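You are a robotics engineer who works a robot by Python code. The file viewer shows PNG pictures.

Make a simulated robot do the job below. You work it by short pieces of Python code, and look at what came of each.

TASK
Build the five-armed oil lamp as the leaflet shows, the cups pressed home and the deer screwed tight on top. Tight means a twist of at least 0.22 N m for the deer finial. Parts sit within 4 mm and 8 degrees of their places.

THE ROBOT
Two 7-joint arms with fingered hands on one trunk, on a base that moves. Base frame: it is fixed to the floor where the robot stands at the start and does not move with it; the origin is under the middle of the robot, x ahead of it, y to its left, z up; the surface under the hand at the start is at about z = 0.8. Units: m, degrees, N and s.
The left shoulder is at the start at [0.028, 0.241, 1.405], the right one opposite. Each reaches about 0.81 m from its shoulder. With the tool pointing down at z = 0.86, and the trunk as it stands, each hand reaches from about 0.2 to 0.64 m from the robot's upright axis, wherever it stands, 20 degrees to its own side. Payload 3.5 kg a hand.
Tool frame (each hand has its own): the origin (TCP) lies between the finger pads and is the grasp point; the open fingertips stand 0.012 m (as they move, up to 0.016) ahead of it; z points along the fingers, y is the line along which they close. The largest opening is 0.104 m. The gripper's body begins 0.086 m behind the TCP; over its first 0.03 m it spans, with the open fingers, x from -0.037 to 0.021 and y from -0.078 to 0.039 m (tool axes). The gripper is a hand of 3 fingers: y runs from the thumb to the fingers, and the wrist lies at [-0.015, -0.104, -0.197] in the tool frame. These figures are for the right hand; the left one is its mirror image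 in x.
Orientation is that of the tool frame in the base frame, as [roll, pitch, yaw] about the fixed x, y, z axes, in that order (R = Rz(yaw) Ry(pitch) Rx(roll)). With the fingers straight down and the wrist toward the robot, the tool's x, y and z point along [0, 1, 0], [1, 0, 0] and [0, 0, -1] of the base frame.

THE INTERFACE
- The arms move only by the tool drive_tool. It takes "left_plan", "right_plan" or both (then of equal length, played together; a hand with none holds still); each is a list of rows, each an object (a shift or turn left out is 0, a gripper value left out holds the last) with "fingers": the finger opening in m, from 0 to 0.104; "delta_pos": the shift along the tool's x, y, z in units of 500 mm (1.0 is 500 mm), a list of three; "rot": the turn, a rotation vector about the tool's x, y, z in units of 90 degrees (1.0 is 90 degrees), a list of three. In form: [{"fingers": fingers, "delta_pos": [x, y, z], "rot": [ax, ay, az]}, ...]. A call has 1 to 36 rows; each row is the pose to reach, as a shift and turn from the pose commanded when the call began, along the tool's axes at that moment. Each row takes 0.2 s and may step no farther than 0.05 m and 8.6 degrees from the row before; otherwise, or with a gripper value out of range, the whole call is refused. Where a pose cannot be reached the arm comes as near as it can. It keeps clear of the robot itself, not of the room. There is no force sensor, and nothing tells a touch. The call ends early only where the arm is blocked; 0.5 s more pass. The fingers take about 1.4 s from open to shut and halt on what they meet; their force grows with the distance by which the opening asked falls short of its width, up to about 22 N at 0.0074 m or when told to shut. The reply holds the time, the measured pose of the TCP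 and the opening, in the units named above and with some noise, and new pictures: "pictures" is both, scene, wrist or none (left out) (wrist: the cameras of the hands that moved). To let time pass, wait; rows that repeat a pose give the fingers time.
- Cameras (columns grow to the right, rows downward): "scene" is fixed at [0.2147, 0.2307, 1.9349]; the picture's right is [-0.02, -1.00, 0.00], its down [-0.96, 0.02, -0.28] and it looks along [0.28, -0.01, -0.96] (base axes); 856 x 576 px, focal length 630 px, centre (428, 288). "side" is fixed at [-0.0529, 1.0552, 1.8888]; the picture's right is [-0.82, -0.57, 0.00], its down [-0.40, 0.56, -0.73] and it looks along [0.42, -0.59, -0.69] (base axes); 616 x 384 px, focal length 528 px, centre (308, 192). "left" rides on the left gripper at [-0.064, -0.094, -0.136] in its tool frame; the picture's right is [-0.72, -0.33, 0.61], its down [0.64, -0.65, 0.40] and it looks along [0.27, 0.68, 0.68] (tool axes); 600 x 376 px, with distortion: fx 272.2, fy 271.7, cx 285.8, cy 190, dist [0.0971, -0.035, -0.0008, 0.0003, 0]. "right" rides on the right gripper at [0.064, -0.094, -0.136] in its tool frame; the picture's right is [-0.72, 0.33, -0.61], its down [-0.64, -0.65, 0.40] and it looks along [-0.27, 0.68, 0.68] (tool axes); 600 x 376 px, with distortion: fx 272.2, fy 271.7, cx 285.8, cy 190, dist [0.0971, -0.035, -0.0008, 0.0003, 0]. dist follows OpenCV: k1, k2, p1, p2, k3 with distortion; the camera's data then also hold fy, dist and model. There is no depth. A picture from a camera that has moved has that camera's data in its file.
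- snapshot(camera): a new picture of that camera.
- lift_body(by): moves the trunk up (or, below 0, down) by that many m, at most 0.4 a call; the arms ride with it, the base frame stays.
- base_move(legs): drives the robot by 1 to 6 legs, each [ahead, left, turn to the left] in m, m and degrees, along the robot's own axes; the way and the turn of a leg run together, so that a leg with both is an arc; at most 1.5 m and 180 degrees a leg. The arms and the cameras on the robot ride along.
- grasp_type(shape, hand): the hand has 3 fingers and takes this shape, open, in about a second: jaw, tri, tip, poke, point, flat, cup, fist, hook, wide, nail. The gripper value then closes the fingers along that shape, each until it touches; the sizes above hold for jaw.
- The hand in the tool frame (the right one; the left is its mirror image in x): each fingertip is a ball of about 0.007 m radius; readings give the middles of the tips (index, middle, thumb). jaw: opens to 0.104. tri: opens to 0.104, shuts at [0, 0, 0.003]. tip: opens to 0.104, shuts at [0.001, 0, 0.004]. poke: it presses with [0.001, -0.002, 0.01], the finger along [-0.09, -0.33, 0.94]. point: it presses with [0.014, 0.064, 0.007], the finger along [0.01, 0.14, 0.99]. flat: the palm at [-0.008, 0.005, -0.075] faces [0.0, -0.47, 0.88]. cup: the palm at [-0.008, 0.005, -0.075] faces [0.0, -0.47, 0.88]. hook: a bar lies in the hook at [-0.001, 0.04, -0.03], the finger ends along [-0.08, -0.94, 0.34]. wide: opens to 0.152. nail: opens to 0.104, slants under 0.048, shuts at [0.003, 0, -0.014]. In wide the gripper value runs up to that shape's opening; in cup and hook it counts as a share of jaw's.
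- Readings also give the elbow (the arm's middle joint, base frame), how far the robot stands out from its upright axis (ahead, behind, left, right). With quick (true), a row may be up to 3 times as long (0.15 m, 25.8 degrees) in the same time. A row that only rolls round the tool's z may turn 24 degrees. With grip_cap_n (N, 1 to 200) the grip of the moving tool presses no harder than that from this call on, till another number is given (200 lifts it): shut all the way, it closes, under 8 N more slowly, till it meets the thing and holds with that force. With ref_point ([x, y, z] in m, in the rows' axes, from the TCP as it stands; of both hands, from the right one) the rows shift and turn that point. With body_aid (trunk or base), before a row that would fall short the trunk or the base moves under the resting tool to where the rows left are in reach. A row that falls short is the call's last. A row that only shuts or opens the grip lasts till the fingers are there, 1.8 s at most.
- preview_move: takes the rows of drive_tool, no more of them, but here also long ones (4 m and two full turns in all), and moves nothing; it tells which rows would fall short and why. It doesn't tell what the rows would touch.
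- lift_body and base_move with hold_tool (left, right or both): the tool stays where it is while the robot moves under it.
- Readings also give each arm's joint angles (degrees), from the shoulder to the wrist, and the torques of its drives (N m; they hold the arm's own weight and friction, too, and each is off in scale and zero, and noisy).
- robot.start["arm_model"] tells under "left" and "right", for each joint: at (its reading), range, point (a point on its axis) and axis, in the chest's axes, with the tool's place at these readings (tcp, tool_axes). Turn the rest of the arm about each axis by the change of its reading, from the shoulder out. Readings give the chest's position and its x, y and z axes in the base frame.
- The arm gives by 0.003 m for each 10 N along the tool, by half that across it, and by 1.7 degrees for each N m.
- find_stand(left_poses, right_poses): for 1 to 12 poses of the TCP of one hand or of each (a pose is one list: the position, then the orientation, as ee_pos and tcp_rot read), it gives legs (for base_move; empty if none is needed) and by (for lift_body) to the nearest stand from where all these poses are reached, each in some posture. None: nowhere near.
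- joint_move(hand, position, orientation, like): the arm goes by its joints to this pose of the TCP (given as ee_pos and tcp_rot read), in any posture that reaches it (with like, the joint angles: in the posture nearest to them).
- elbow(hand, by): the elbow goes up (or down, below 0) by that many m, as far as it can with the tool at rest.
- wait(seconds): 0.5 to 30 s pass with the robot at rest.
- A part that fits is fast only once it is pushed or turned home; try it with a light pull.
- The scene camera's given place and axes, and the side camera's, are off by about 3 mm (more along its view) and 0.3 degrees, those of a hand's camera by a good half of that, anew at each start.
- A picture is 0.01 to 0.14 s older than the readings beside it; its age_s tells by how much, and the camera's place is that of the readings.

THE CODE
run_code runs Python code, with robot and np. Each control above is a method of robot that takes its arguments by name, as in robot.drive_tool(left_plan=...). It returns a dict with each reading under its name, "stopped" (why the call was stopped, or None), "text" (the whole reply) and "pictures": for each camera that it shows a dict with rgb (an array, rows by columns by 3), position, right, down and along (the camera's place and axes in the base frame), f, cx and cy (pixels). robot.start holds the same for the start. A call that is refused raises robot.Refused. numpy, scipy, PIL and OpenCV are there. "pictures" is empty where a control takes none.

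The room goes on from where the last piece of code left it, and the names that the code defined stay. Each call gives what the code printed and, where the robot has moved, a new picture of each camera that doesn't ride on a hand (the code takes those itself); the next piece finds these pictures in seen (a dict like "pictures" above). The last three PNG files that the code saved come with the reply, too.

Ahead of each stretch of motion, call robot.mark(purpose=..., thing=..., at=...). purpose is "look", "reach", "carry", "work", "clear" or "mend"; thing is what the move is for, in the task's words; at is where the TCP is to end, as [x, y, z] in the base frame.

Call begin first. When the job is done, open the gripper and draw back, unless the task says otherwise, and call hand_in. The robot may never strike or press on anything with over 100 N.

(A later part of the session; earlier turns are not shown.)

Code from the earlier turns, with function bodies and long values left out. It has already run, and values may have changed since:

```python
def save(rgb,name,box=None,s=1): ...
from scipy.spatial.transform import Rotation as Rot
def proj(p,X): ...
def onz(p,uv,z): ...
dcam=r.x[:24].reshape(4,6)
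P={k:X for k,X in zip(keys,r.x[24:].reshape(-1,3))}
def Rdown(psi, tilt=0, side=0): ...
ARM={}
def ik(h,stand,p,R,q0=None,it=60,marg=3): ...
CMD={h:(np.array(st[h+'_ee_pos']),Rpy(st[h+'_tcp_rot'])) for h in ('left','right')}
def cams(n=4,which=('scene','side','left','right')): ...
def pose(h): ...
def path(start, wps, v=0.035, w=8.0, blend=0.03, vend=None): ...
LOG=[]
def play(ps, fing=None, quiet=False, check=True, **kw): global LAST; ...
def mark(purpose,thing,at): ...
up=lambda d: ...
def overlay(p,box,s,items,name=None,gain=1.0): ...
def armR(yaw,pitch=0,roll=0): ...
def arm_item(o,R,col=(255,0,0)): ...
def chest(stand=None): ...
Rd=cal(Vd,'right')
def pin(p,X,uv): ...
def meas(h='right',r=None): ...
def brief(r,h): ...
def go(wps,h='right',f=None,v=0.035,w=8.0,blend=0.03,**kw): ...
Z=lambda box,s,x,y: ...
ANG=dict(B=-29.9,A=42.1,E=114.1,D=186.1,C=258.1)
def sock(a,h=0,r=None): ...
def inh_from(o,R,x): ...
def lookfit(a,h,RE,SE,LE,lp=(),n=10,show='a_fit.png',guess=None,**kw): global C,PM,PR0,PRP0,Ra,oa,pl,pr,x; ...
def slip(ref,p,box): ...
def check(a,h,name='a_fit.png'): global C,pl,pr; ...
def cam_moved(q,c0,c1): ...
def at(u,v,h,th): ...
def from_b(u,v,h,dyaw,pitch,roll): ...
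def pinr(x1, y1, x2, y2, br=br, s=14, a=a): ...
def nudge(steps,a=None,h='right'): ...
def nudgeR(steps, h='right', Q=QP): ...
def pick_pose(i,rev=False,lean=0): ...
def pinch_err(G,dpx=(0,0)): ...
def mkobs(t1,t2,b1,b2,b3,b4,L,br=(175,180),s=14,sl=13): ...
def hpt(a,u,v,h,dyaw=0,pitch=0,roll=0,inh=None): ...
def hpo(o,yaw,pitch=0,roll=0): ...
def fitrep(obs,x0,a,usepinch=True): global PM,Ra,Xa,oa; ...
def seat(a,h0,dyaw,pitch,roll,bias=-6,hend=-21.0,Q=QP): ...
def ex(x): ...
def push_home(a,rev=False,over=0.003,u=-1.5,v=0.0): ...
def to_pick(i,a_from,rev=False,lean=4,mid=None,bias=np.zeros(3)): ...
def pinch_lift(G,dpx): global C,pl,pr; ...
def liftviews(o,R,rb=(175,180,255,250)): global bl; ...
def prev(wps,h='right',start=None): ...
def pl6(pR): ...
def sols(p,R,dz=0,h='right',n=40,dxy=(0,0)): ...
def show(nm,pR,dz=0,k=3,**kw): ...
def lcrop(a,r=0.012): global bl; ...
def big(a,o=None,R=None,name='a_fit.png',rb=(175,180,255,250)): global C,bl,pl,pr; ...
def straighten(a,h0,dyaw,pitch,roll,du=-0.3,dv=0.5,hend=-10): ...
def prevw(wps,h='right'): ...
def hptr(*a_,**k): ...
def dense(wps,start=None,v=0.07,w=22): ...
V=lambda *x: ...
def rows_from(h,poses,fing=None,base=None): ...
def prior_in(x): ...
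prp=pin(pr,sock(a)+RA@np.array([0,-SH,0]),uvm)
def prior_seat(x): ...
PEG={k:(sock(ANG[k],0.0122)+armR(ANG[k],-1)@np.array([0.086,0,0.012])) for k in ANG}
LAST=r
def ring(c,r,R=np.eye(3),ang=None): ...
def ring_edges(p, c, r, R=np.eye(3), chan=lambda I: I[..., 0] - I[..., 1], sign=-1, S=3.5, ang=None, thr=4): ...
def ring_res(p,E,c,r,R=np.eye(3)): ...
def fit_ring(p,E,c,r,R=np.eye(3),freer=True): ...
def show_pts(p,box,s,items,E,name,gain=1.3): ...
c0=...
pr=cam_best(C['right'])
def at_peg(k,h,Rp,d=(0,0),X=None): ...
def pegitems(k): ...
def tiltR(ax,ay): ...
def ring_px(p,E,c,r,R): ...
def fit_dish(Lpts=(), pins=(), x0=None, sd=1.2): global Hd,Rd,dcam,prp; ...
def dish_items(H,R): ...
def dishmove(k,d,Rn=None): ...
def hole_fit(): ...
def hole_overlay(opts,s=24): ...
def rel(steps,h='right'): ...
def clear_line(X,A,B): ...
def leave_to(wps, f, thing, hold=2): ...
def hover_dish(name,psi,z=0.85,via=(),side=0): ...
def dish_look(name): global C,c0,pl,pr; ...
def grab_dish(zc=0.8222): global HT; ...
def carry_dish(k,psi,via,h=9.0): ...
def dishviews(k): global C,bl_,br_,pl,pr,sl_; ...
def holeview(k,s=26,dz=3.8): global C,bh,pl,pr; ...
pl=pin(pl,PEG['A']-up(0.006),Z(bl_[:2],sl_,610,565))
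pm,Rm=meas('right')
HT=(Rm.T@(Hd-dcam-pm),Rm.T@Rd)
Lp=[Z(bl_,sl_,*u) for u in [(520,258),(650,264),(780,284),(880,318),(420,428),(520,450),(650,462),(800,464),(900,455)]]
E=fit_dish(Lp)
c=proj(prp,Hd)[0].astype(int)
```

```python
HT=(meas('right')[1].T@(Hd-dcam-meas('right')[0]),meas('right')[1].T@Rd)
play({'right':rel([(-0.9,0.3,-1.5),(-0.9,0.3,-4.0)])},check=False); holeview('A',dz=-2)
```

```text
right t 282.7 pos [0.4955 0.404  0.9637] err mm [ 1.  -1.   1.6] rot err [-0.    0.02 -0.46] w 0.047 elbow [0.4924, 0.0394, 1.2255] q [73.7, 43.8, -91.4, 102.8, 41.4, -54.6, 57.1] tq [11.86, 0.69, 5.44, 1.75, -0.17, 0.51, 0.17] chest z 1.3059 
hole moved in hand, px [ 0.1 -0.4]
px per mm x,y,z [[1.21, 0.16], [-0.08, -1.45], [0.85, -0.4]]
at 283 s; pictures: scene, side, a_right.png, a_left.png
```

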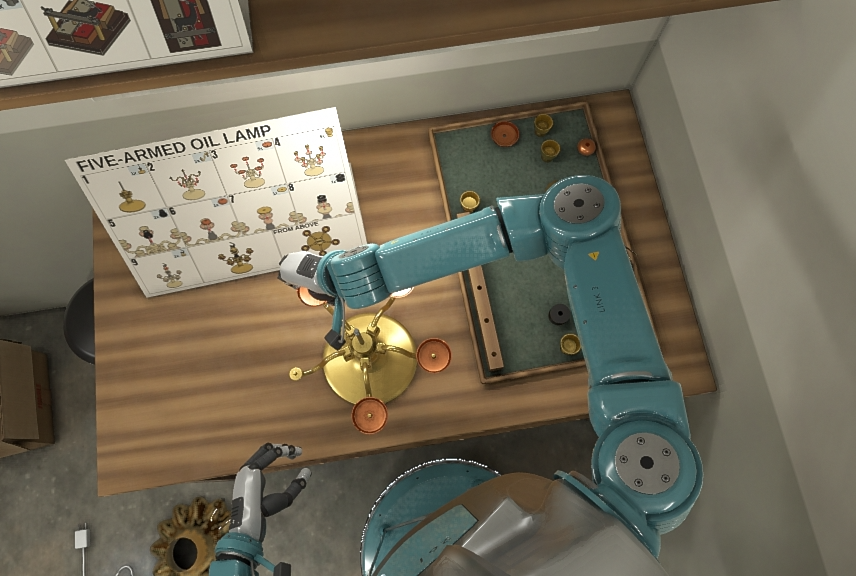

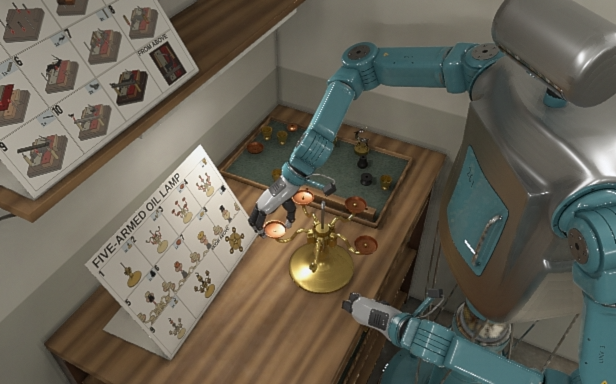

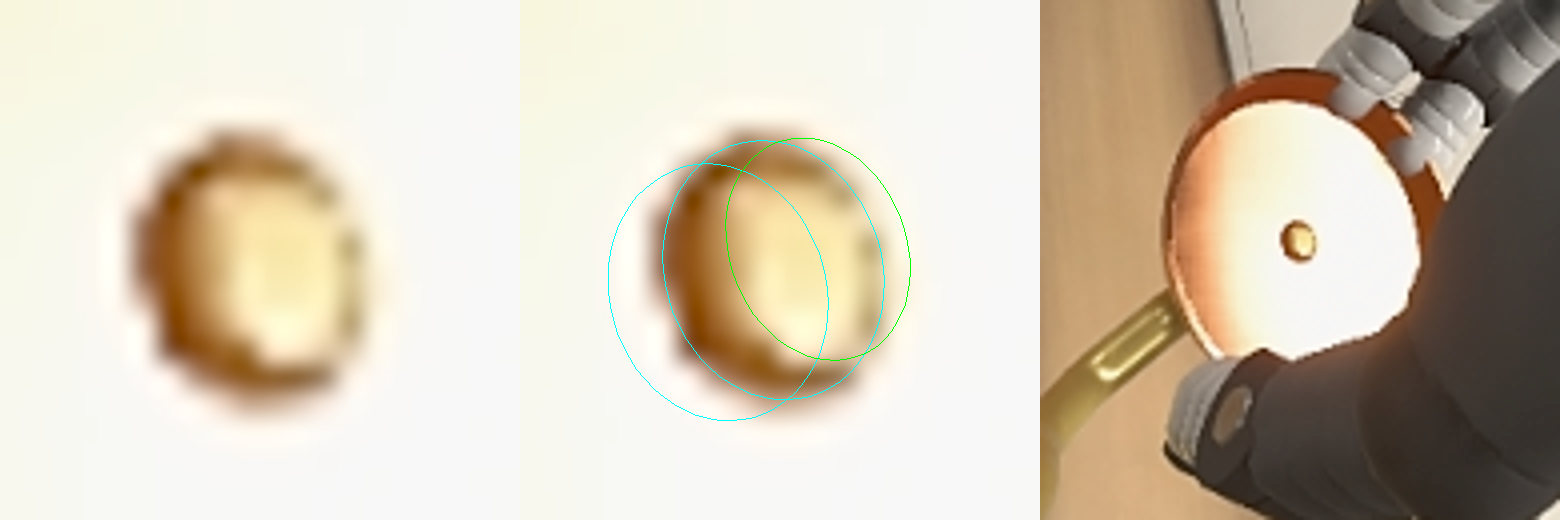

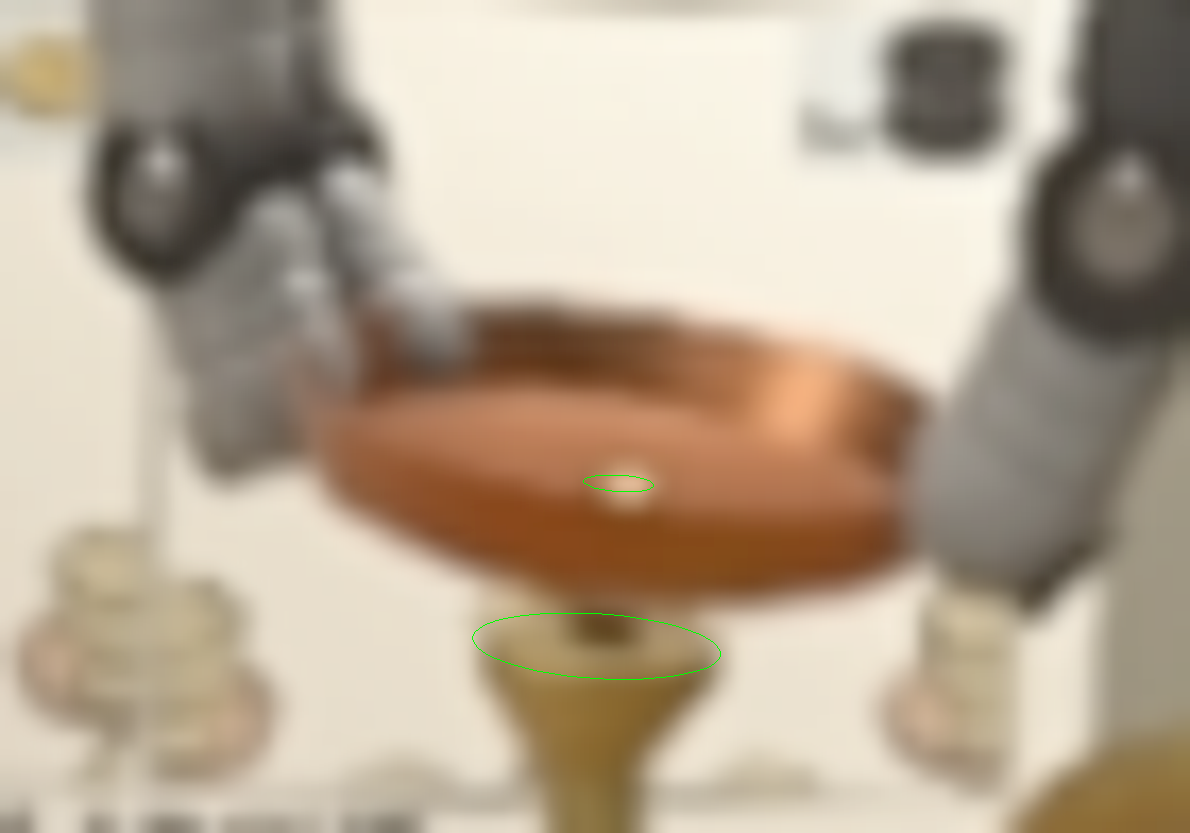

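```python
play({'right':rel([(-0.2,0,-2.5),(-0.3,0,-6.0)])},check=False); holeview('A',dz=-8)
print(ARM['right']['rng'].T); print({k:v.round(3) for k,v in P.items()})
```

```text
right t 283.5 pos [0.4954 0.4035 0.9577] err mm [ 1.2 -1.4  1.6] rot err [-0.02 -0.02 -0.43] w 0.047 elbow [0.4927, 0.0352, 1.2232] q [73.0, 43.6, -91.5, 102.3, 40.8, -54.0, 57.2] tq [11.55, 0.76, 5.34, 1.62, -0.22, 0.51, 0.23] chest z 1.3059 
hole moved in hand, px [ 0.3 -0.3]
px per mm x,y,z [[1.21, 0.16], [-0.08, -1.45], [0.85, -0.4]]
[[ -66.  -23. -147.    2. -164. -115. -172.]
 [ 170.  147.  147.  144.  164.  115.  172.]]
{'b1': array([0.654, 0.146, 0.847]), 'b2': array([0.594, 0.135, 0.847]), 'b3': array([0.533, 0.125, 0.847]), 'b4': array([0.471, 0.116, 0.847]), 'b5': array([0.41 , 0.105, 0.847]), 'ball': array([ 0.823, -0.102,  0.825]), 'c1': array([0.702, 0.136, 0.844]), 'c2': array([ 0.863, -0.015,  0.844]), 'c3': array([ 0.806, -0.024,  0.844]), 'c4': array([ 0.664, -0.101,  0.844]), 'c5': array([ 0.424, -0.029,  0.844]), 'd1': array([0.785, 0.149, 0.812]), 'd2': array([0.854, 0.058, 0.813]), 'd3': array([0.75 , 0.063, 0.813]), 'd4': array([ 0.591, -0.05 ,  0.813]), 'd5': array([ 0.46 , -0.134,  0.813]), 'disc': array([ 0.726, -0.042,  0.812]), 'f1': array([0.669, 0.061, 0.845]), 'f2': array([0.608, 0.051, 0.845]), 'f3': array([0.547, 0.041, 0.845]), 'f4': array([0.485, 0.031, 0.845]), 'f5': array([0.424, 0.021, 0.845]), 'foot': array([0.414, 0.327, 0.949]), 'rod': array([0.414, 0.327, 1.038]), 'sA': array([0.436, 0.347, 0.929]), 'sC': array([0.408, 0.299, 0.929]), 'sD': array([0.385, 0.324, 0.929]), 'sE': array([0.402, 0.354, 0.929]), 'spool': array([ 0.483, -0.018,  0.829]), 'vase': array([ 0.531, -0.076,  0.844]), 'lbl': array([0.539, 0.743, 0.803]), 'lbr': array([0.62 , 0.33 , 0.803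]), 'ltl': array([0.686, 0.77 , 1.065]), 'sB': array([0.439, 0.313, 0.929]), 'h2': array([0.593, 0.136, 0.836])}
at 284 s; pictures: scene, side, a_right.png, a_left.png
```

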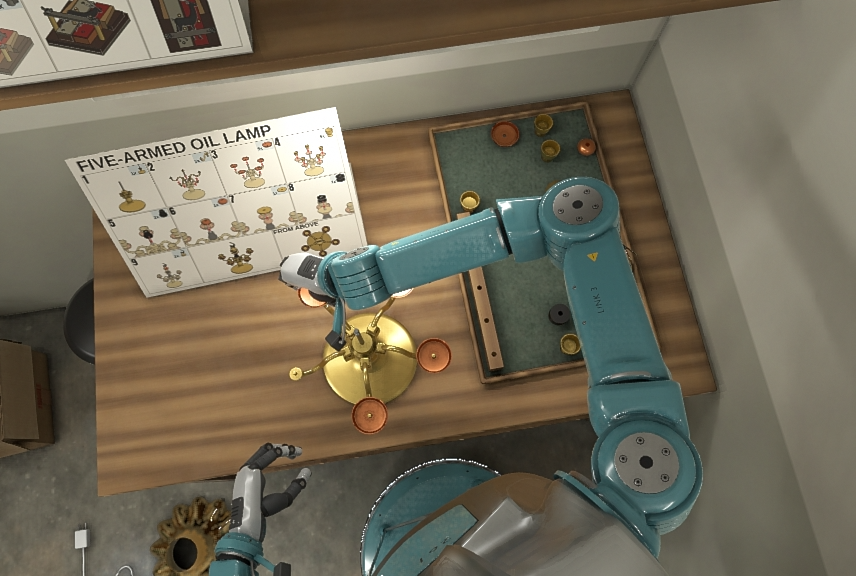

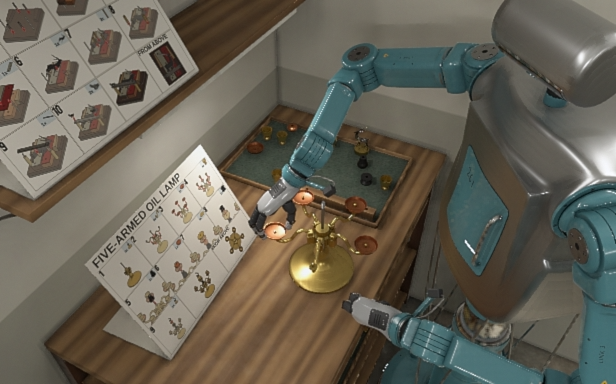

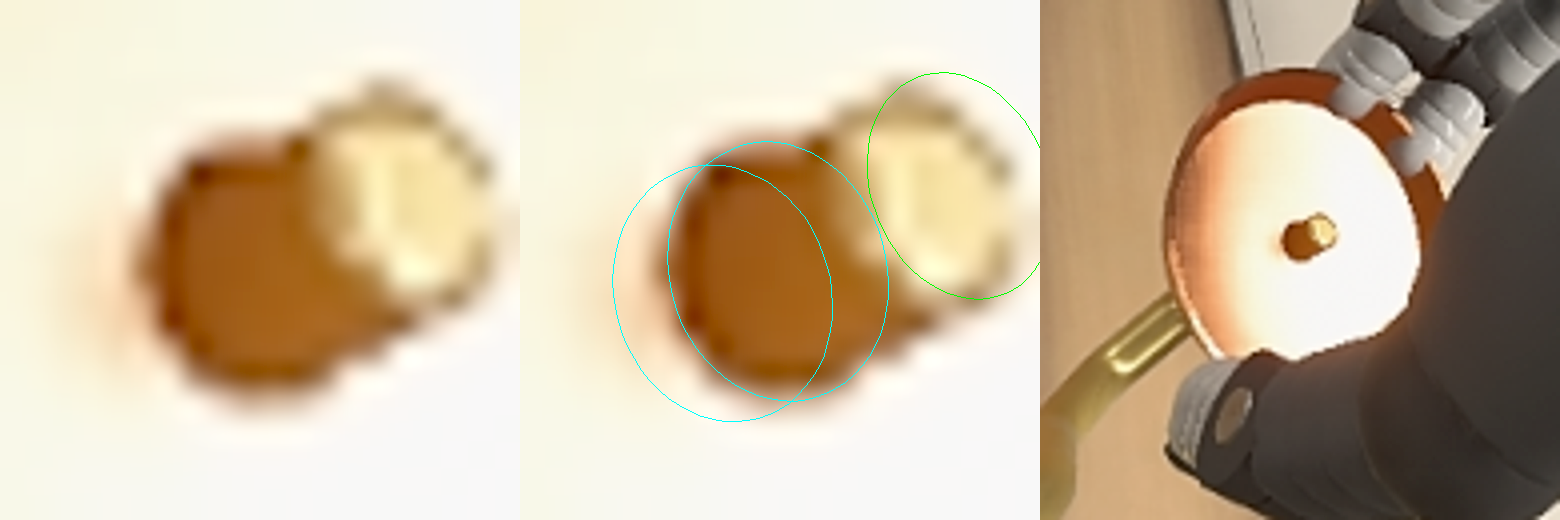

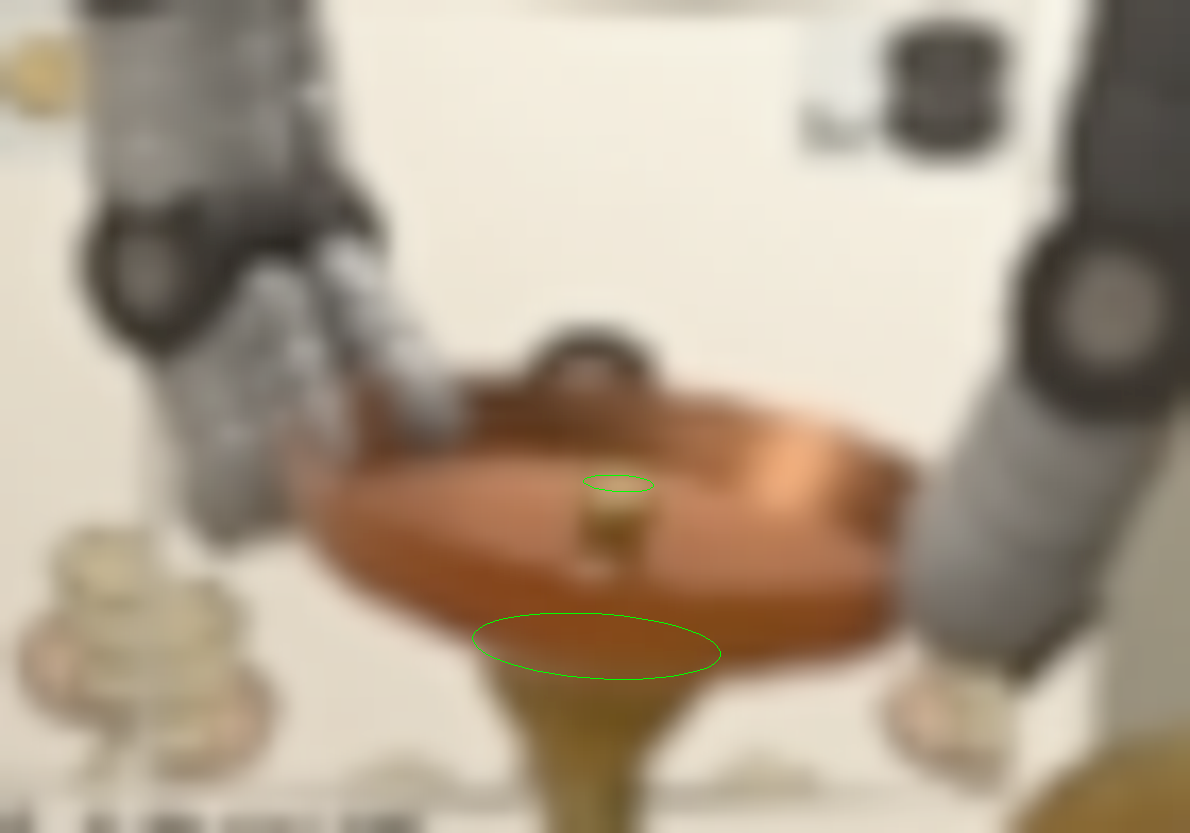

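```python
qn=np.array(LAST['right_joint angles'])
def track(poses,dz=0,q0=None,h='right'):
    q=np.array(LAST[h+'_joint angles']) if q0 is None else q0; out=[]
    for p,R in poses:
        q,e,pts=ik(h,None,np.asarray(p)-up(dz),R,q,it=80,marg=2); out.append((q.copy(),e,pts[3]+up(dz)))
    return out
def pv(wps,start=None):
    ps=path(start or CMD['right'],wps); k=int(np.ceil(len(ps)/36)); ps=ps[k-1::k][:-1]+[ps[-1]]
    return robot.preview_move(right_plan=rows_from('right',ps))['text']
d2=np.r_[P['d2'][:2],0.822]
for dz in (-0.155,-0.12):
  for psi,side in [(-55,0),(-55,8),(-55,-8),(-55,-12),(-40,-8),(73,0),(73,10),(73,14)]:
    R=Rdown(psi,0,side); ps=path((np.array([0.6,0.2,1.0]),Rdown(30)),[(d2+up(0.06),R),(d2,R)])
    o=track(ps,dz); q,e,el=o[-1]
    print(dz,psi,side,'tool z',R[:,2].round(2),'err %.1f'%(e*1000),q.round(0),el.round(2))
```

```text
-0.155 -55 0 tool z [ 0.  0. -1.] err 16.4 [ 78.  40. -90.  19.  56. -68.  88.] [0.49 0.1  1.08]
-0.155 -55 8 tool z [ 0.11  0.08 -0.99] err 0.2 [ 76.  43. -83.  22.  51. -65.  92.] [0.5  0.05 1.08]
-0.155 -55 -8 tool z [-0.11 -0.08 -0.99] err 33.9 [ 79.  32. -97.   4.  64. -68.  78.] [0.5  0.06 1.09]
-0.155 -55 -12 tool z [-0.17 -0.12 -0.98] err 42.4 [ 80.  39. -96.  19.  60. -74.  83.] [0.49 0.1  1.08]
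-0.155 -40 -8 tool z [-0.09 -0.11 -0.99] err 16.5 [ 79.  40. -95.  19.  60. -64.  72.] [0.49 0.1  1.08]
-0.155 73 0 tool z [ 0.  0. -1.] err 51.0 [ 71.  49. -28.   7.  82. -67. -86.] [ 0.49 -0.03  1.07]
-0.155 73 10 tool z [-0.17  0.05 -0.98] err 74.4 [ 62.  50. -13.  20.  72. -75. -75.] [0.5 0.  1.1]
-0.155 73 14 tool z [-0.23  0.07 -0.97] err 82.9 [ 71.  49. -17.   7.  72. -75. -80.] [ 0.49 -0.03  1.07]
-0.12 -55 0 tool z [ 0.  0. -1.] err 23.3 [  77.   40. -107.   19.   72.  -62.   92.] [0.48 0.09 1.09]
-0.12 -55 8 tool z [ 0.11  0.08 -0.99] err 5.1 [ 73.  37. -82.  11.  53. -58.  90.] [0.49 0.07 1.1 ]
-0.12 -55 -8 tool z [-0.11 -0.08 -0.99] err 40.3 [  79.   39. -114.   20.   77.  -65.   89.] [0.48 0.09 1.09]
-0.12 -55 -12 tool z [-0.17 -0.12 -0.98] err 49.0 [  77.   39. -104.   19.   68.  -69.   86.] [0.48 0.1  1.09]
-0.12 -40 -8 tool z [-0.09 -0.11 -0.99] err 23.6 [  79.   39. -117.   19.   79.  -57.   76.] [0.48 0.09 1.09]
-0.12 73 0 tool z [ 0.  0. -1.] err 57.2 [ 67.  48. -33.   8.  90. -63. -88.] [ 0.49 -0.03  1.09]
-0.12 73 10 tool z [-0.17  0.05 -0.98] err 81.3 [ 68.  47. -19.   5.  75. -70. -85.] [ 0.49 -0.02  1.09]
-0.12 73 14 tool z [-0.23  0.07 -0.97] err 88.4 [ 66.  48. -22.   8.  80. -70. -81.] [ 0.49 -0.03  1.09]
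at 284 s; pictures: none, as the robot has not moved
```

```python
print({k:v for k,v in LAST.items() if k not in ('text','pictures')})
BASE=np.array([0.006,0.171,0])
def virt(poses,th,dz,dxy=(0,0)):
    Rz=Rot.from_euler('z',-th,degrees=True).as_matrix()
    return [(Rz@(np.asarray(p)-BASE-np.r_[dxy,0])+BASE-up(dz),Rz@R) for p,R in poses],Rz
def tour(stops,th,dz,h='right',dxy=(0,0),verbose=True):
    cur=CMD[h]; q=np.array(LAST[h+'_joint angles']); m=ARM[h]
    for t in np.linspace(0.1,1,10):
        (pp,),Rz=virt([cur],th*t,dz*t,np.array(dxy)*t); q,e,pts=ik(h,None,*pp,q,it=80,marg=2)
    print('th',th,'dz',dz,h,'hold err %.1f'%(e*1000),q.round(0),'elbow',(Rz.T@(pts[3]-BASE)+BASE+np.r_[dxy,dz]).round(2))
    for nm,p,R in stops:
        mid=((np.asarray(cur[0])+p)/2*[1,1,0]+[0,0,max(cur[0][2],p[2])+0.03],R)
        ps,Rz=virt(path(cur,[(p+up(0.04),R),(p,R)]),th,dz,dxy); emax=0
        for pp in ps: q,e,pts=ik(h,None,*pp,q,it=80,marg=2); emax=max(emax,e)
        mg=np.minimum(q-m['rng'][:,0],m['rng'][:,1]-q).min()
        print('  %-6s err %.1f max %.1f marg %.0f'%(nm,e*1000,emax*1000,mg),q.round(0),'elbow',(Rz.T@(pts[3]-BASE)+BASE+np.r_[dxy,dz]).round(2)); cur=(p,R)
cupz=0.836
stops=[('d2',d2,Rdown(-55)),('E',PEG['E']+up(0.005),Rdown(100)),('c2',np.r_[P['c2'][:2],cupz],Rdown(-30)),('A',PEG['A']+up(0.02),Rdown(60)),('c3',np.r_[P['c3'][:2],cupz],Rdown(0)),('B',PEG['B']+up(0.02),Rdown(60)),
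('c1',np.r_[P['c1'][:2],cupz],Rdown(60)),('E',PEG['E']+up(0.02),Rdown(100)),('c4',np.r_[P['c4'][:2],cupz],Rdown(60)),('D',PEG['D']+up(0.02),Rdown(145)),('c5',np.r_[P['c5'][:2],cupz],Rdown(145)),('C',PEG['C']+up(0.02),Rdown(150)),
('vase',np.r_[P['vase'][:2],0.83],Rdown(100)),('rod',P['rod']+up(0.03),Rdown(90)),('ball',np.r_[P['ball'][:2],0.822],Rdown(9)),('rod',P['rod']+up(0.02),Rdown(60))]
for th,dz in [(0,-0.155),(12,-0.135),(18,-0.105)]:
    tour(stops,th,dz); tour([],th,dz,'left')
```

```text
{'stopped': None, 'time': 283.5, 'left_ee_pos': [0.2297, 0.4294, 0.9183], 'left_tcp_rot': [166.6, 44.7, 108.0], 'left_width': 0.0172, 'left_shape': 'jaw', 'left_fingertips': [[-0.0056, 0.0174, 0.0037], [0.0112, 0.017, 0.0038], [0.0015, -0.0181, 0.0032]], 'left_joint angles': [-6.3, 26.7, -25.8, 116.7, 51.1, -38.1, 15.8], 'left_joint torques': [3.9, 2.01, 1.65, 5.15, 0.32, 0.6, -0.06], 'left_elbow': [-0.224, 0.4508, 1.0297], 'right_ee_pos': [0.496, 0.4037, 0.9582], 'right_tcp_rot': [-179.9, 0.0, 149.5], 'right_width': 0.047, 'right_shape': 'jaw', 'right_fingertips': [[0.0057, 0.0302, 0.0045], [-0.0118, 0.03, 0.0038], [-0.0001, -0.0331, 0.0032]], 'right_joint angles': [73.0, 43.6, -91.5, 102.3, 40.8, -54.0, 57.2], 'right_joint torques': [11.55, 0.76, 5.34, 1.62, -0.22, 0.51, 0.23], 'right_elbow': [0.4927, 0.0352, 1.2232], "right joints allow a turn about the tool's z of": [150.0, -30.0], 'trunk travel left (down, up)': [-0.399, 0.355], 'robot x, y, heading': [0.0061, 0.1708, 42.8], 'stands out': [0.584, 0.24, 0.435, 0.492], 'chest position': [0.0248, 0.1859, 1.3059], 'chest axes': [[0.7311, 0.6795, -0.0615], [-0.6808, 0.7325, 0.0], [0.0451, 0.0419, 0.9981]]}
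th 0 dz -0.155 right hold err 0.0 [ 90.  47. -84. 110.  61. -69.  51.] elbow [0.51 0.03 1.14]
  d2     err 16.4 max 16.4 marg 17 [ 78.  40. -91.  19.  58. -68.  88.] elbow [0.49 0.1  1.08]
  E      err 0.0 max 8.0 marg 30 [ 94.  39. -89. 114.  78. -56.  21.] elbow [0.5  0.07 1.15]
  c2     err 0.2 max 0.2 marg 30 [ 79.  57. -93.  32.  66. -53.  62.] elbow [ 0.5  -0.03  1.1 ]
  A      err 0.0 max 0.1 marg 35 [ 96.  47. -89. 109.  65. -67.  51.] elbow [0.51 0.03 1.16]
  c3     err 0.2 max 0.2 marg 48 [ 81.  80. -99.  67.  70. -39.  45.] elbow [ 0.46 -0.14  1.13]
  B      err 0.0 max 0.0 marg 17 [ 95.  74. -87. 127.  70. -64.  41.] elbow [ 0.48 -0.11  1.15]
  c1     err 0.0 max 0.2 marg 52 [ 79.  79. -95.  82. 104. -35. -22.] elbow [ 0.46 -0.13  1.13]
  E      err 0.0 max 0.1 marg 31 [ 96.  39. -89. 113.  81. -56.  21.] elbow [0.5  0.07 1.16]
  c4     err 0.1 max 0.2 marg 31 [  97.  105. -116.   76.  131.  -47.  -67.] elbow [ 0.37 -0.23  1.13]
  D      err 0.0 max 0.1 marg 17 [ 97.  51. -90. 127. 112. -58. -31.] elbow [0.51 0.01 1.16]
  c5     err 0.0 max 0.1 marg 26 [  84.  112. -108.  118.  119.  -73. -110.] elbow [ 0.34 -0.25  1.16]
  C      err 0.2 max 0.2 marg 20 [ 95.  73. -87. 124. 124. -73. -60.] elbow [ 0.48 -0.1   1.15]
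  vase   err 0.0 max 0.2 marg 32 [  90.  115. -112.   96.  130.  -62.  -95.] elbow [ 0.32 -0.25  1.14]
  rod    err 0.0 max 0.1 marg 20 [ 98.  58. -70. 124.  92. -73.  22.] elbow [ 0.5  -0.03  1.17]
  ball   err 0.2 max 0.2 marg 43 [ 69.  79. -92.  45. 108. -32.  -4.] elbow [ 0.46 -0.14  1.11]
  rod    err 0.0 max 0.1 marg 12 [ 98.  53. -71. 132.  75. -87.  61.] elbow [ 0.5  -0.01  1.18]
th 0 dz -0.155 left hold err 0.0 [  4.  25. -19. 140.  44. -67.  40.] elbow [-0.18  0.48  0.87]
th 12 dz -0.135 right hold err 0.0 [ 86.  66. -84. 123.  56. -68.  57.] elbow [0.53 0.04 1.15]
  d2     err 0.1 max 0.2 marg 26 [ 71.  59. -88.  28.  61. -68.  91.] elbow [0.52 0.06 1.1 ]
  E      err 0.0 max 0.1 marg 18 [ 85.  57. -83. 126.  70. -59.  28.] elbow [0.53 0.09 1.14]
  c2     err 0.0 max 0.2 marg 45 [ 70.  79. -94.  47.  68. -48.  71.] elbow [ 0.51 -0.04  1.13]
  A      err 0.0 max 0.1 marg 22 [ 86.  66. -80. 122.  59. -71.  55.] elbow [0.53 0.03 1.15]
  c3     err 0.0 max 0.2 marg 45 [  72.   98. -102.   72.   73.  -29.   49.] elbow [ 0.47 -0.12  1.17]
  B      err 0.0 max 0.1 marg 7 [ 77.  96. -74. 137.  67. -60.  43.] elbow [ 0.48 -0.11  1.18]
  c1     err 0.1 max 0.2 marg 50 [ 71.  97. -97.  89. 114. -26. -31.] elbow [ 0.47 -0.11  1.17]
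  E      err 0.0 max 0.2 marg 18 [ 83.  56. -77. 126.  72. -63.  27.] elbow [0.53 0.09 1.14]
  c4     err 0.0 max 0.2 marg 24 [ 100.  123. -118.   75.  131.  -50.  -74.] elbow [ 0.37 -0.2   1.14]
  D      err 0.0 max 4.4 marg 5 [ 84.  68. -79. 139. 103. -60. -24.] elbow [0.53 0.02 1.15]
  c5     err 0.0 max 12.7 marg 19 [  76.  128. -114.  118.  122.  -66. -122.] elbow [ 0.34 -0.21  1.21]
  C      err 0.0 max 0.1 marg 10 [ 77.  95. -73. 134. 123. -69. -62.] elbow [ 0.48 -0.1   1.18]
  vase   err 0.0 max 0.1 marg 17 [  86.  130. -117.   94.  137.  -60. -107.] elbow [ 0.33 -0.22  1.18]
  rod    err 0.0 max 0.2 marg 8 [  1. 123.  12. 136. 108. -36.  18.] elbow [ 0.45 -0.05  1.34]
  ball   err 0.1 max 0.2 marg 16 [  59.   93. -105.   48.  148.  -21.  -26.] elbow [ 0.48 -0.1   1.16]
  rod    err 7.0 max 7.0 marg 2 [ -4. 134.  17. 142.  85. -42.  72.] elbow [ 0.43 -0.01  1.38]
th 12 dz -0.135 left hold err 0.0 [ 13.  18. -31. 128.  47. -66.  32.] elbow [-0.18  0.45  0.89]
th 18 dz -0.105 right hold err 0.0 [ 81.  76. -86. 128.  50. -65.  62.] elbow [0.54 0.04 1.18]
  d2     err 0.1 max 0.2 marg 30 [ 64.  67. -94.  32.  70. -62.  95.] elbow [0.53 0.07 1.13]
  E      err 0.0 max 0.1 marg 13 [ 79.  66. -83. 131.  63. -56.  32.] elbow [0.54 0.09 1.17]
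  c2     err 0.1 max 0.2 marg 42 [  66.   84. -105.   46.   78.  -38.   74.] elbow [ 0.52 -0.01  1.17]
  A      err 0.0 max 0.2 marg 17 [ 80.  77. -81. 127.  54. -67.  58.] elbow [0.54 0.04 1.18]
  c3     err 0.0 max 0.2 marg 36 [  67.  101. -111.   70.   77.  -18.   53.] elbow [ 0.49 -0.08  1.2 ]
  B      err 0.0 max 0.1 marg 3 [ 66. 108. -75. 141.  59. -49.  48.] elbow [ 0.47 -0.1   1.24]
  c1     err 0.1 max 0.2 marg 33 [  75.  103. -110.   88.  131.  -19.  -46.] elbow [ 0.48 -0.09  1.2 ]
  E      err 0.0 max 0.2 marg 12 [ 69.  65. -68. 132.  65. -63.  29.] elbow [0.54 0.09 1.15]
  c4     err 0.0 max 0.1 marg 18 [ 103.  129. -123.   69.  135.  -51.  -82.] elbow [ 0.37 -0.18  1.16]
  D      err 5.3 max 16.9 marg 2 [ 76.  78. -78. 142.  99. -55. -25.] elbow [0.53 0.03 1.18]
  c5     err 0.0 max 20.8 marg 16 [  74.  131. -123.  114.  126.  -59. -131.] elbow [ 0.37 -0.18  1.24]
  C      err 0.0 max 0.1 marg 6 [ 65. 107. -73. 138. 123. -60. -70.] elbow [ 0.47 -0.1   1.24]
  vase   err 0.0 max 0.1 marg 13 [  86.  134. -126.   89.  143.  -58. -117.] elbow [ 0.35 -0.19  1.21]
  rod    err 2.7 max 10.3 marg 2 [  8. 145. -15. 142. 140. -10. -14.] elbow [0.4  0.01 1.44]
  ball   err 7.4 max 7.4 marg 2 [  93.   99. -145.   48.  162.  -18.  -39.] elbow [ 0.49 -0.08  1.18]
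  rod    err 58.5 max 61.8 marg 2 [  5. 145. -23. 142. 162.   0. -19.] elbow [0.41 0.02 1.44]
th 18 dz -0.105 left hold err 0.0 [ 15.  15. -36. 120.  50. -62.  25.] elbow [-0.19  0.43  0.91]
at 284 s; pictures: none, as the robot has not moved
```

```python
leave_to(None,0.068,'dish')
p0,R0=CMD['right']; mark('reach','dish',np.r_[P['d2'][:2],0.822])
go([(p0+up(0.045),R0),(np.array([0.64,0.17,1.06]),Rdown(-10,0,4))],v=0.035,blend=0.02)
Lc0=pose('left')
r=robot.lift_body(by=-0.155,hold_tool='left'); LAST=r; print(r['text'][:300]); CMD['right']=(CMD['right'][0]+up(r['chest position'][2]-1.3059),CMD['right'][1]); brief(r,'right'); brief(r,'left')
C=cams(4); save(C['left']['rgb'],'a_left.png',s=2)
```

```text
right t 287.7 pos [0.6418 0.1672 1.058 ] err mm [ 1.8 -2.8 -2. ] rot err [ 0.33 -0.01 -0.08] w 0.0671 elbow [0.4715, -0.1139, 1.2804] q [78.8, 75.1, -82.7, 115.3, 46.4, -84.9, 98.0] tq [7.95, 2.07, 5.39, 0.76, -0.36, -0.04, 0.17] chest z 1.3052 
time: 290.1
left_ee_pos: [0.229, 0.4292, 0.9186]
left_tcp_rot: [166.6, 44.7, 108.0]
left_width: 0.0172
left_shape: jaw
left_fingertips: [[-0.0056, 0.0174, 0.0037], [0.0112, 0.017, 0.0038], [0.0015, -0.0181, 0.0032]]
left_joint angles: [-2.0, 25.6, -19.0, 141.1, 42.2, -59.5, 34.1]
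left_joint torques:
right t 290.1 pos [0.641  0.1691 0.9444] err mm [ 1.  -0.9  0.9] rot err [ 0.19  0.02 -0.06] w 0.0671 elbow [0.4815, -0.1164, 1.1662] q [80.1, 79.2, -79.7, 121.6, 46.0, -86.2, 99.5] tq [7.06, 2.45, 5.01, 0.68, -0.43, 0.15, 0.2] chest z 1.1894 
left t 290.1 pos [0.2292 0.4288 0.9181] err mm [-2.3 -0.3  1.4] rot err [ 0.02  0.06 -0.04] w 0.0172 elbow [-0.204, 0.47, 0.9104] q [-2.0, 25.6, -19.0, 141.1, 42.2, -59.5, 34.1] tq [2.87, 2.43, 1.29, 4.39, 0.32, 0.84, -0.08] chest z 1.1894
at 290 s; pictures: scene, side, a_left.png
```

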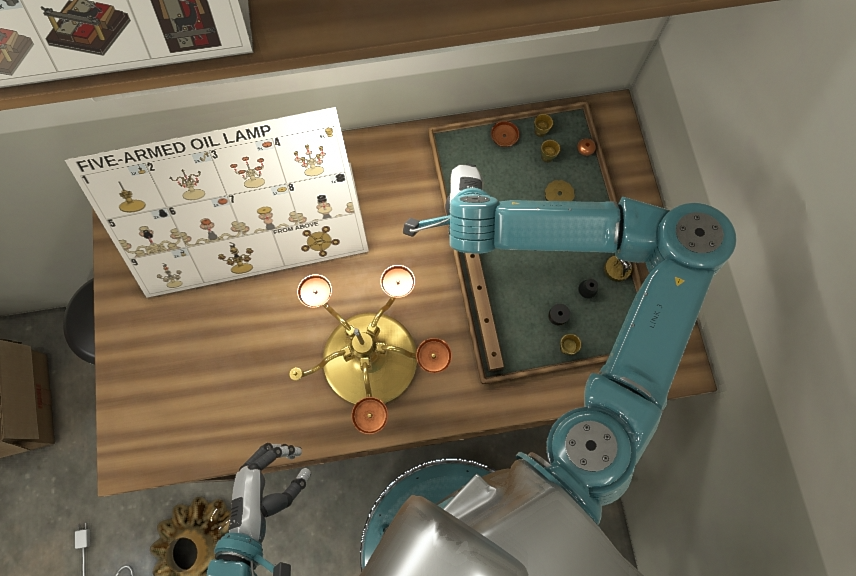

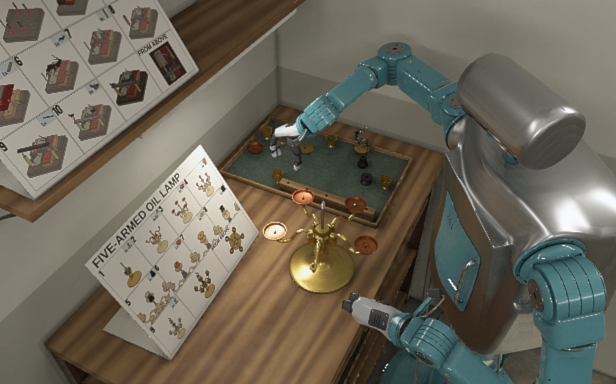

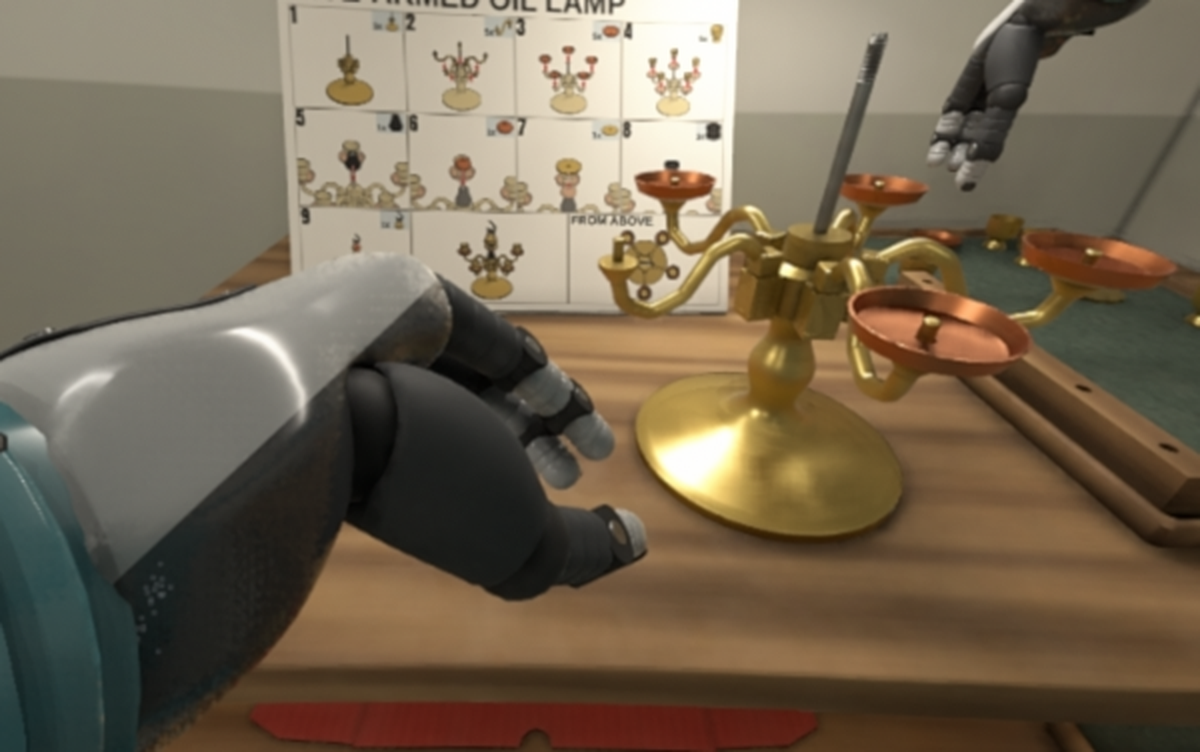

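```python
print(LAST['text'][-700:]); print(LAST['stopped'])
c,Rc=chest(); print('shoulder',c+Rc@ARM['right']['pt'][1], c+Rc@ARM['right']['pt'][0])
for psi,side in [(-50,0),(-50,4),(-50,6),(-50,8),(-50,10),(-50,12),(-50,15)]:
    R=Rdown(psi,0,side); wps=[(d2+up(0.08),R),(d2,R)]; o=track(path(CMD['right'],wps)); q,e,el=o[-1]
    print(psi,side,'err %.1f'%(e*1000),q.round(0),el.round(2),pv(wps)[:200])
```

```text
left hand out of reach, approached as far as the arm can: row 1
right_ee_pos: [0.6407, 0.1688, 0.944]
right_tcp_rot: [-179.9, -4.2, 79.9]
right_width: 0.0671
right_shape: jaw
right_fingertips: [[0.0055, 0.0407, 0.0041], [-0.0113, 0.0411, 0.0044], [0.0002, -0.0414, 0.0028]]
right_joint angles: [80.1, 79.2, -79.7, 121.6, 46.0, -86.2, 99.5]
right_joint torques: [7.06, 2.45, 5.01, 0.68, -0.43, 0.15, 0.2]
right_elbow: [0.4815, -0.1164, 1.1662]
trunk travel left (down, up): [-0.283, 0.471]
robot x, y, heading: [0.0061, 0.1708, 42.8]
stands out: [0.509, 0.24, 0.431, 0.598]
chest position: [0.0451, 0.2055, 1.1894]
chest axes: [[0.7252, 0.674, -0.1409], [-0.6808, 0.7325, 0.0], [0.1032, 0.0959, 0.99]]
None
shoulder [0.2233 0.0428 1.1866] [0.1777 0.0919 1.1866]
-50 0 err 0.4 [ 77.  38. -79.  11.  50. -62.  80.] [0.51 0.09 1.1 ] every row is in reach
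right fingertips at the last pose, as now bent (base frame): [[0.886, 0.029, 0.818], [0.873, 0.018, 0.818], [0.828, 0.089, 0.819]]
-50 4 err 0.1 [ 74.  49. -80.  33.  49. -65.  92.] [0.51 0.03 1.1 ] every row is in reach
right fingertips at the last pose, as now bent (base frame): [[0.886, 0.029, 0.818], [0.873, 0.018, 0.817], [0.828, 0.089, 0.819]]
-50 6 err 0.1 [ 73.  51. -80.  38.  49. -64.  96.] [0.51 0.02 1.1 ] every row is in reach
right fingertips at the last pose, as now bent (base frame): [[0.886, 0.029, 0.818], [0.873, 0.019, 0.817], [0.828, 0.089, 0.819]]
-50 8 err 0.1 [ 73.  53. -80.  42.  48. -63.  99.] [0.51 0.   1.1 ] every row is in reach
right fingertips at the last pose, as now bent (base frame): [[0.886, 0.029, 0.819], [0.873, 0.019, 0.816], [0.828, 0.089, 0.819]]
-50 10 err 0.0 [ 72.  55. -80.  45.  48. -62. 102.] [ 0.51 -0.01  1.1 ] every row is in reach
right fingertips at the last pose, as now bent (base frame): [[0.886, 0.03, 0.819], [0.874, 0.019, 0.816], [0.829, 0.089, 0.819]]
-50 12 err 0.0 [ 71.  57. -81.  48.  47. -61. 105.] [ 0.51 -0.02  1.11] every row is in reach
right fingertips at the last pose, as now bent (base frame): [[0.886, 0.03, 0.819], [0.874, 0.019, 0.816], [0.829, 0.089, 0.819]]
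-50 15 err 0.0 [ 70.  60. -81.  52.  46. -59. 109.] [ 0.51 -0.03  1.11] every row is in reach
right fingertips at the last pose, as now bent (base frame): [[0.887, 0.03, 0.819], [0.874, 0.019, 0.815], [0.829, 0.09, 0.819]]
at 290 s; pictures: scene, side
```

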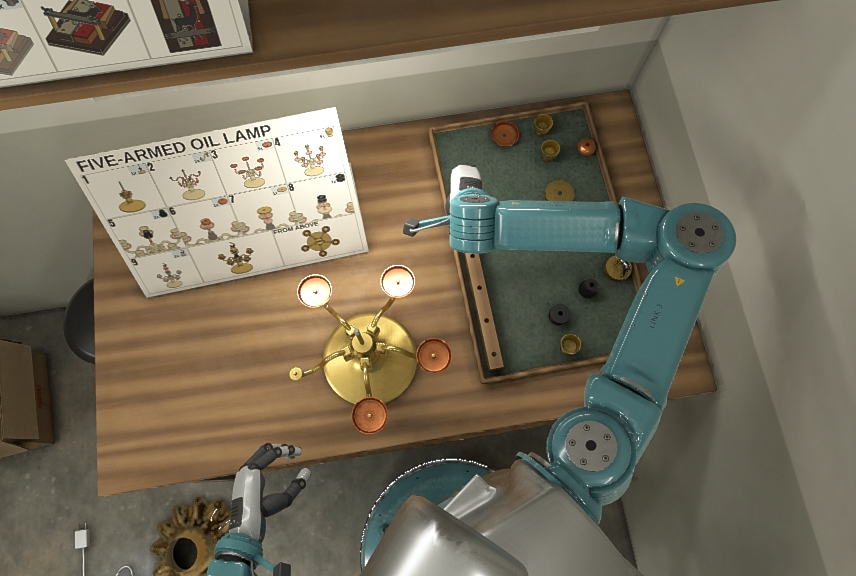

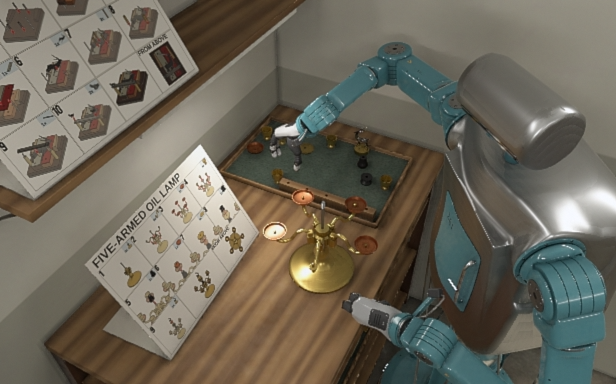

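```python
Rg=Rdown(-50,0,4); t=np.r_[(P['d2']+Rg@np.array([0.002,-0.002,0]))[:2],0.85]-np.r_[Rg[:2,2]*0.028,0]
ps=path(CMD['right'],[(t+up(0.06),Rg),(t,Rg)],v=0.035,w=8,blend=0.025); mark('reach','dish',np.r_[t[:2],0.822])
r=play({'right':ps}); print(len(ps)); dish_look('d2'); save(pr['rgb'],'b_right.png',s=2)
```

```text
right t 292.7 pos [0.8554 0.0586 0.8501] err mm [ 2.3 -1.2  0.1] rot err [-0.14 -0.14 -0.02] w 0.0671 elbow [0.5127, 0.008, 1.1165] q [76.6, 52.8, -79.3, 40.8, 48.0, -69.7, 93.4] tq [12.06, 5.02, 2.97, 0.75, -0.39, 0.03, 0.22] chest z 1.1882 
11
[0.8541 0.0584 0.82  ] r 27.74 res 0.09 45 dish in tool [-3.3 -0.8 30. ]
at 293 s; pictures: scene, side, a_right.png, b_right.png
```

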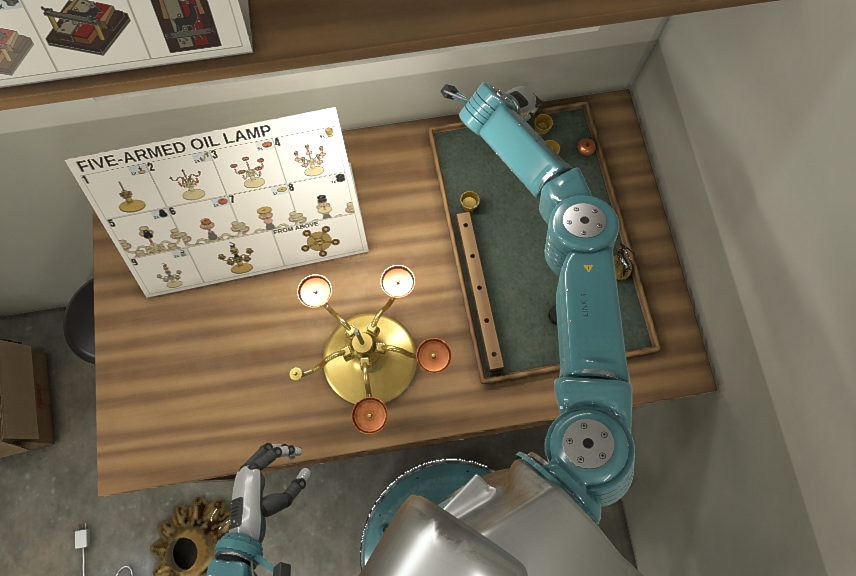

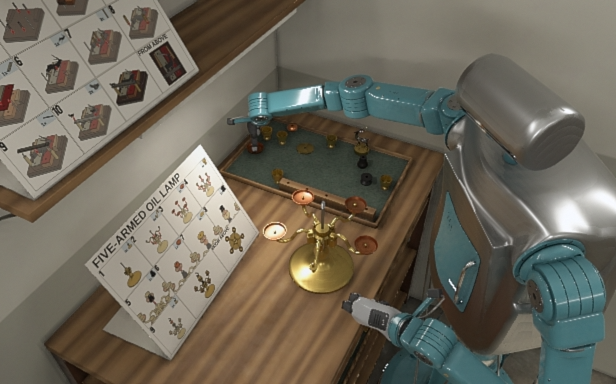

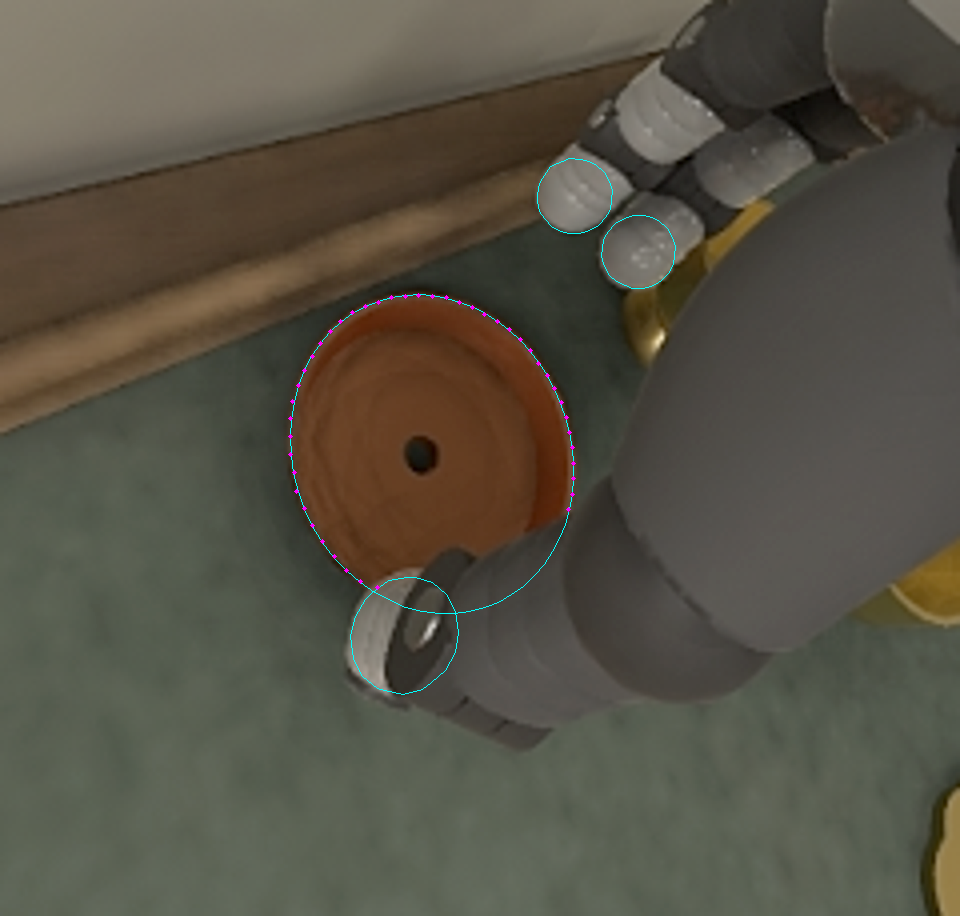

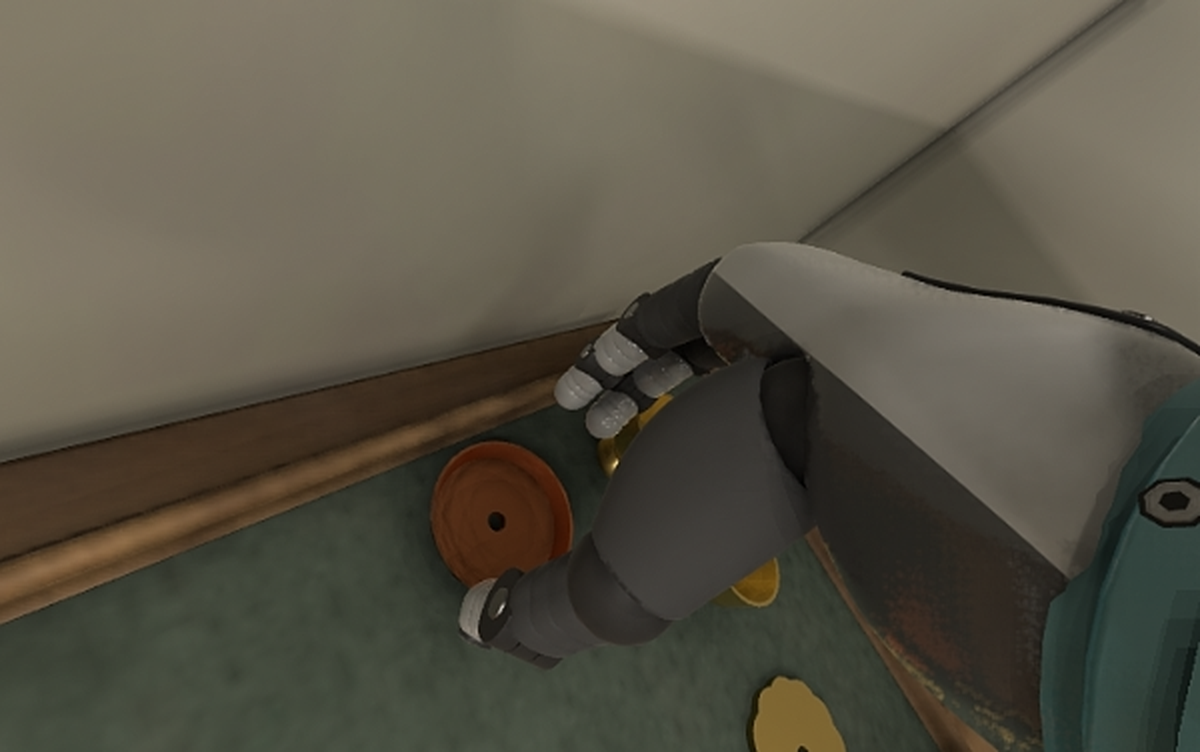

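```python
c=proj(pr,c0)[0].astype(int); box=(c[0]-110,c[1]-110,c[0]+130,min(376,c[1]+120))
A_=onz(pr,Z(box,4,0,435),0.809); B_=onz(pr,Z(box,4,520,228),0.809); u=(B_-A_)[:2]; u/=np.linalg.norm(u); nr=np.array([-u[1],u[0]]); print(A_,B_,np.degrees(np.arctan2(nr[1],nr[0])),'dish centre to rim foot',(A_-c0)[:2]@nr)
p0,R0=CMD['right']; pm,Rm=meas('right'); tg=c0-R0@np.array([-0.0018,0.002,0]); tg[2]=0.8225
print('tips at target',[((tg+R0@np.array(t)-c0)[:2]@nr).round(4) for t in LAST['right_fingertips']],[(tg+R0@np.array(t))[2].round(4) for t in LAST['right_fingertips']])
```

```text
[0.8771 0.1216 0.809 ] [0.8943 0.0146 0.809 ] 9.126820316185942 dish centre to rim foot 0.032749874400181754
tips at target [np.float64(0.0264), np.float64(0.0122), np.float64(-0.0204)] [np.float64(0.8188), np.float64(0.8173), np.float64(0.8197)]
at 293 s; pictures: none, as the robot has not moved
```

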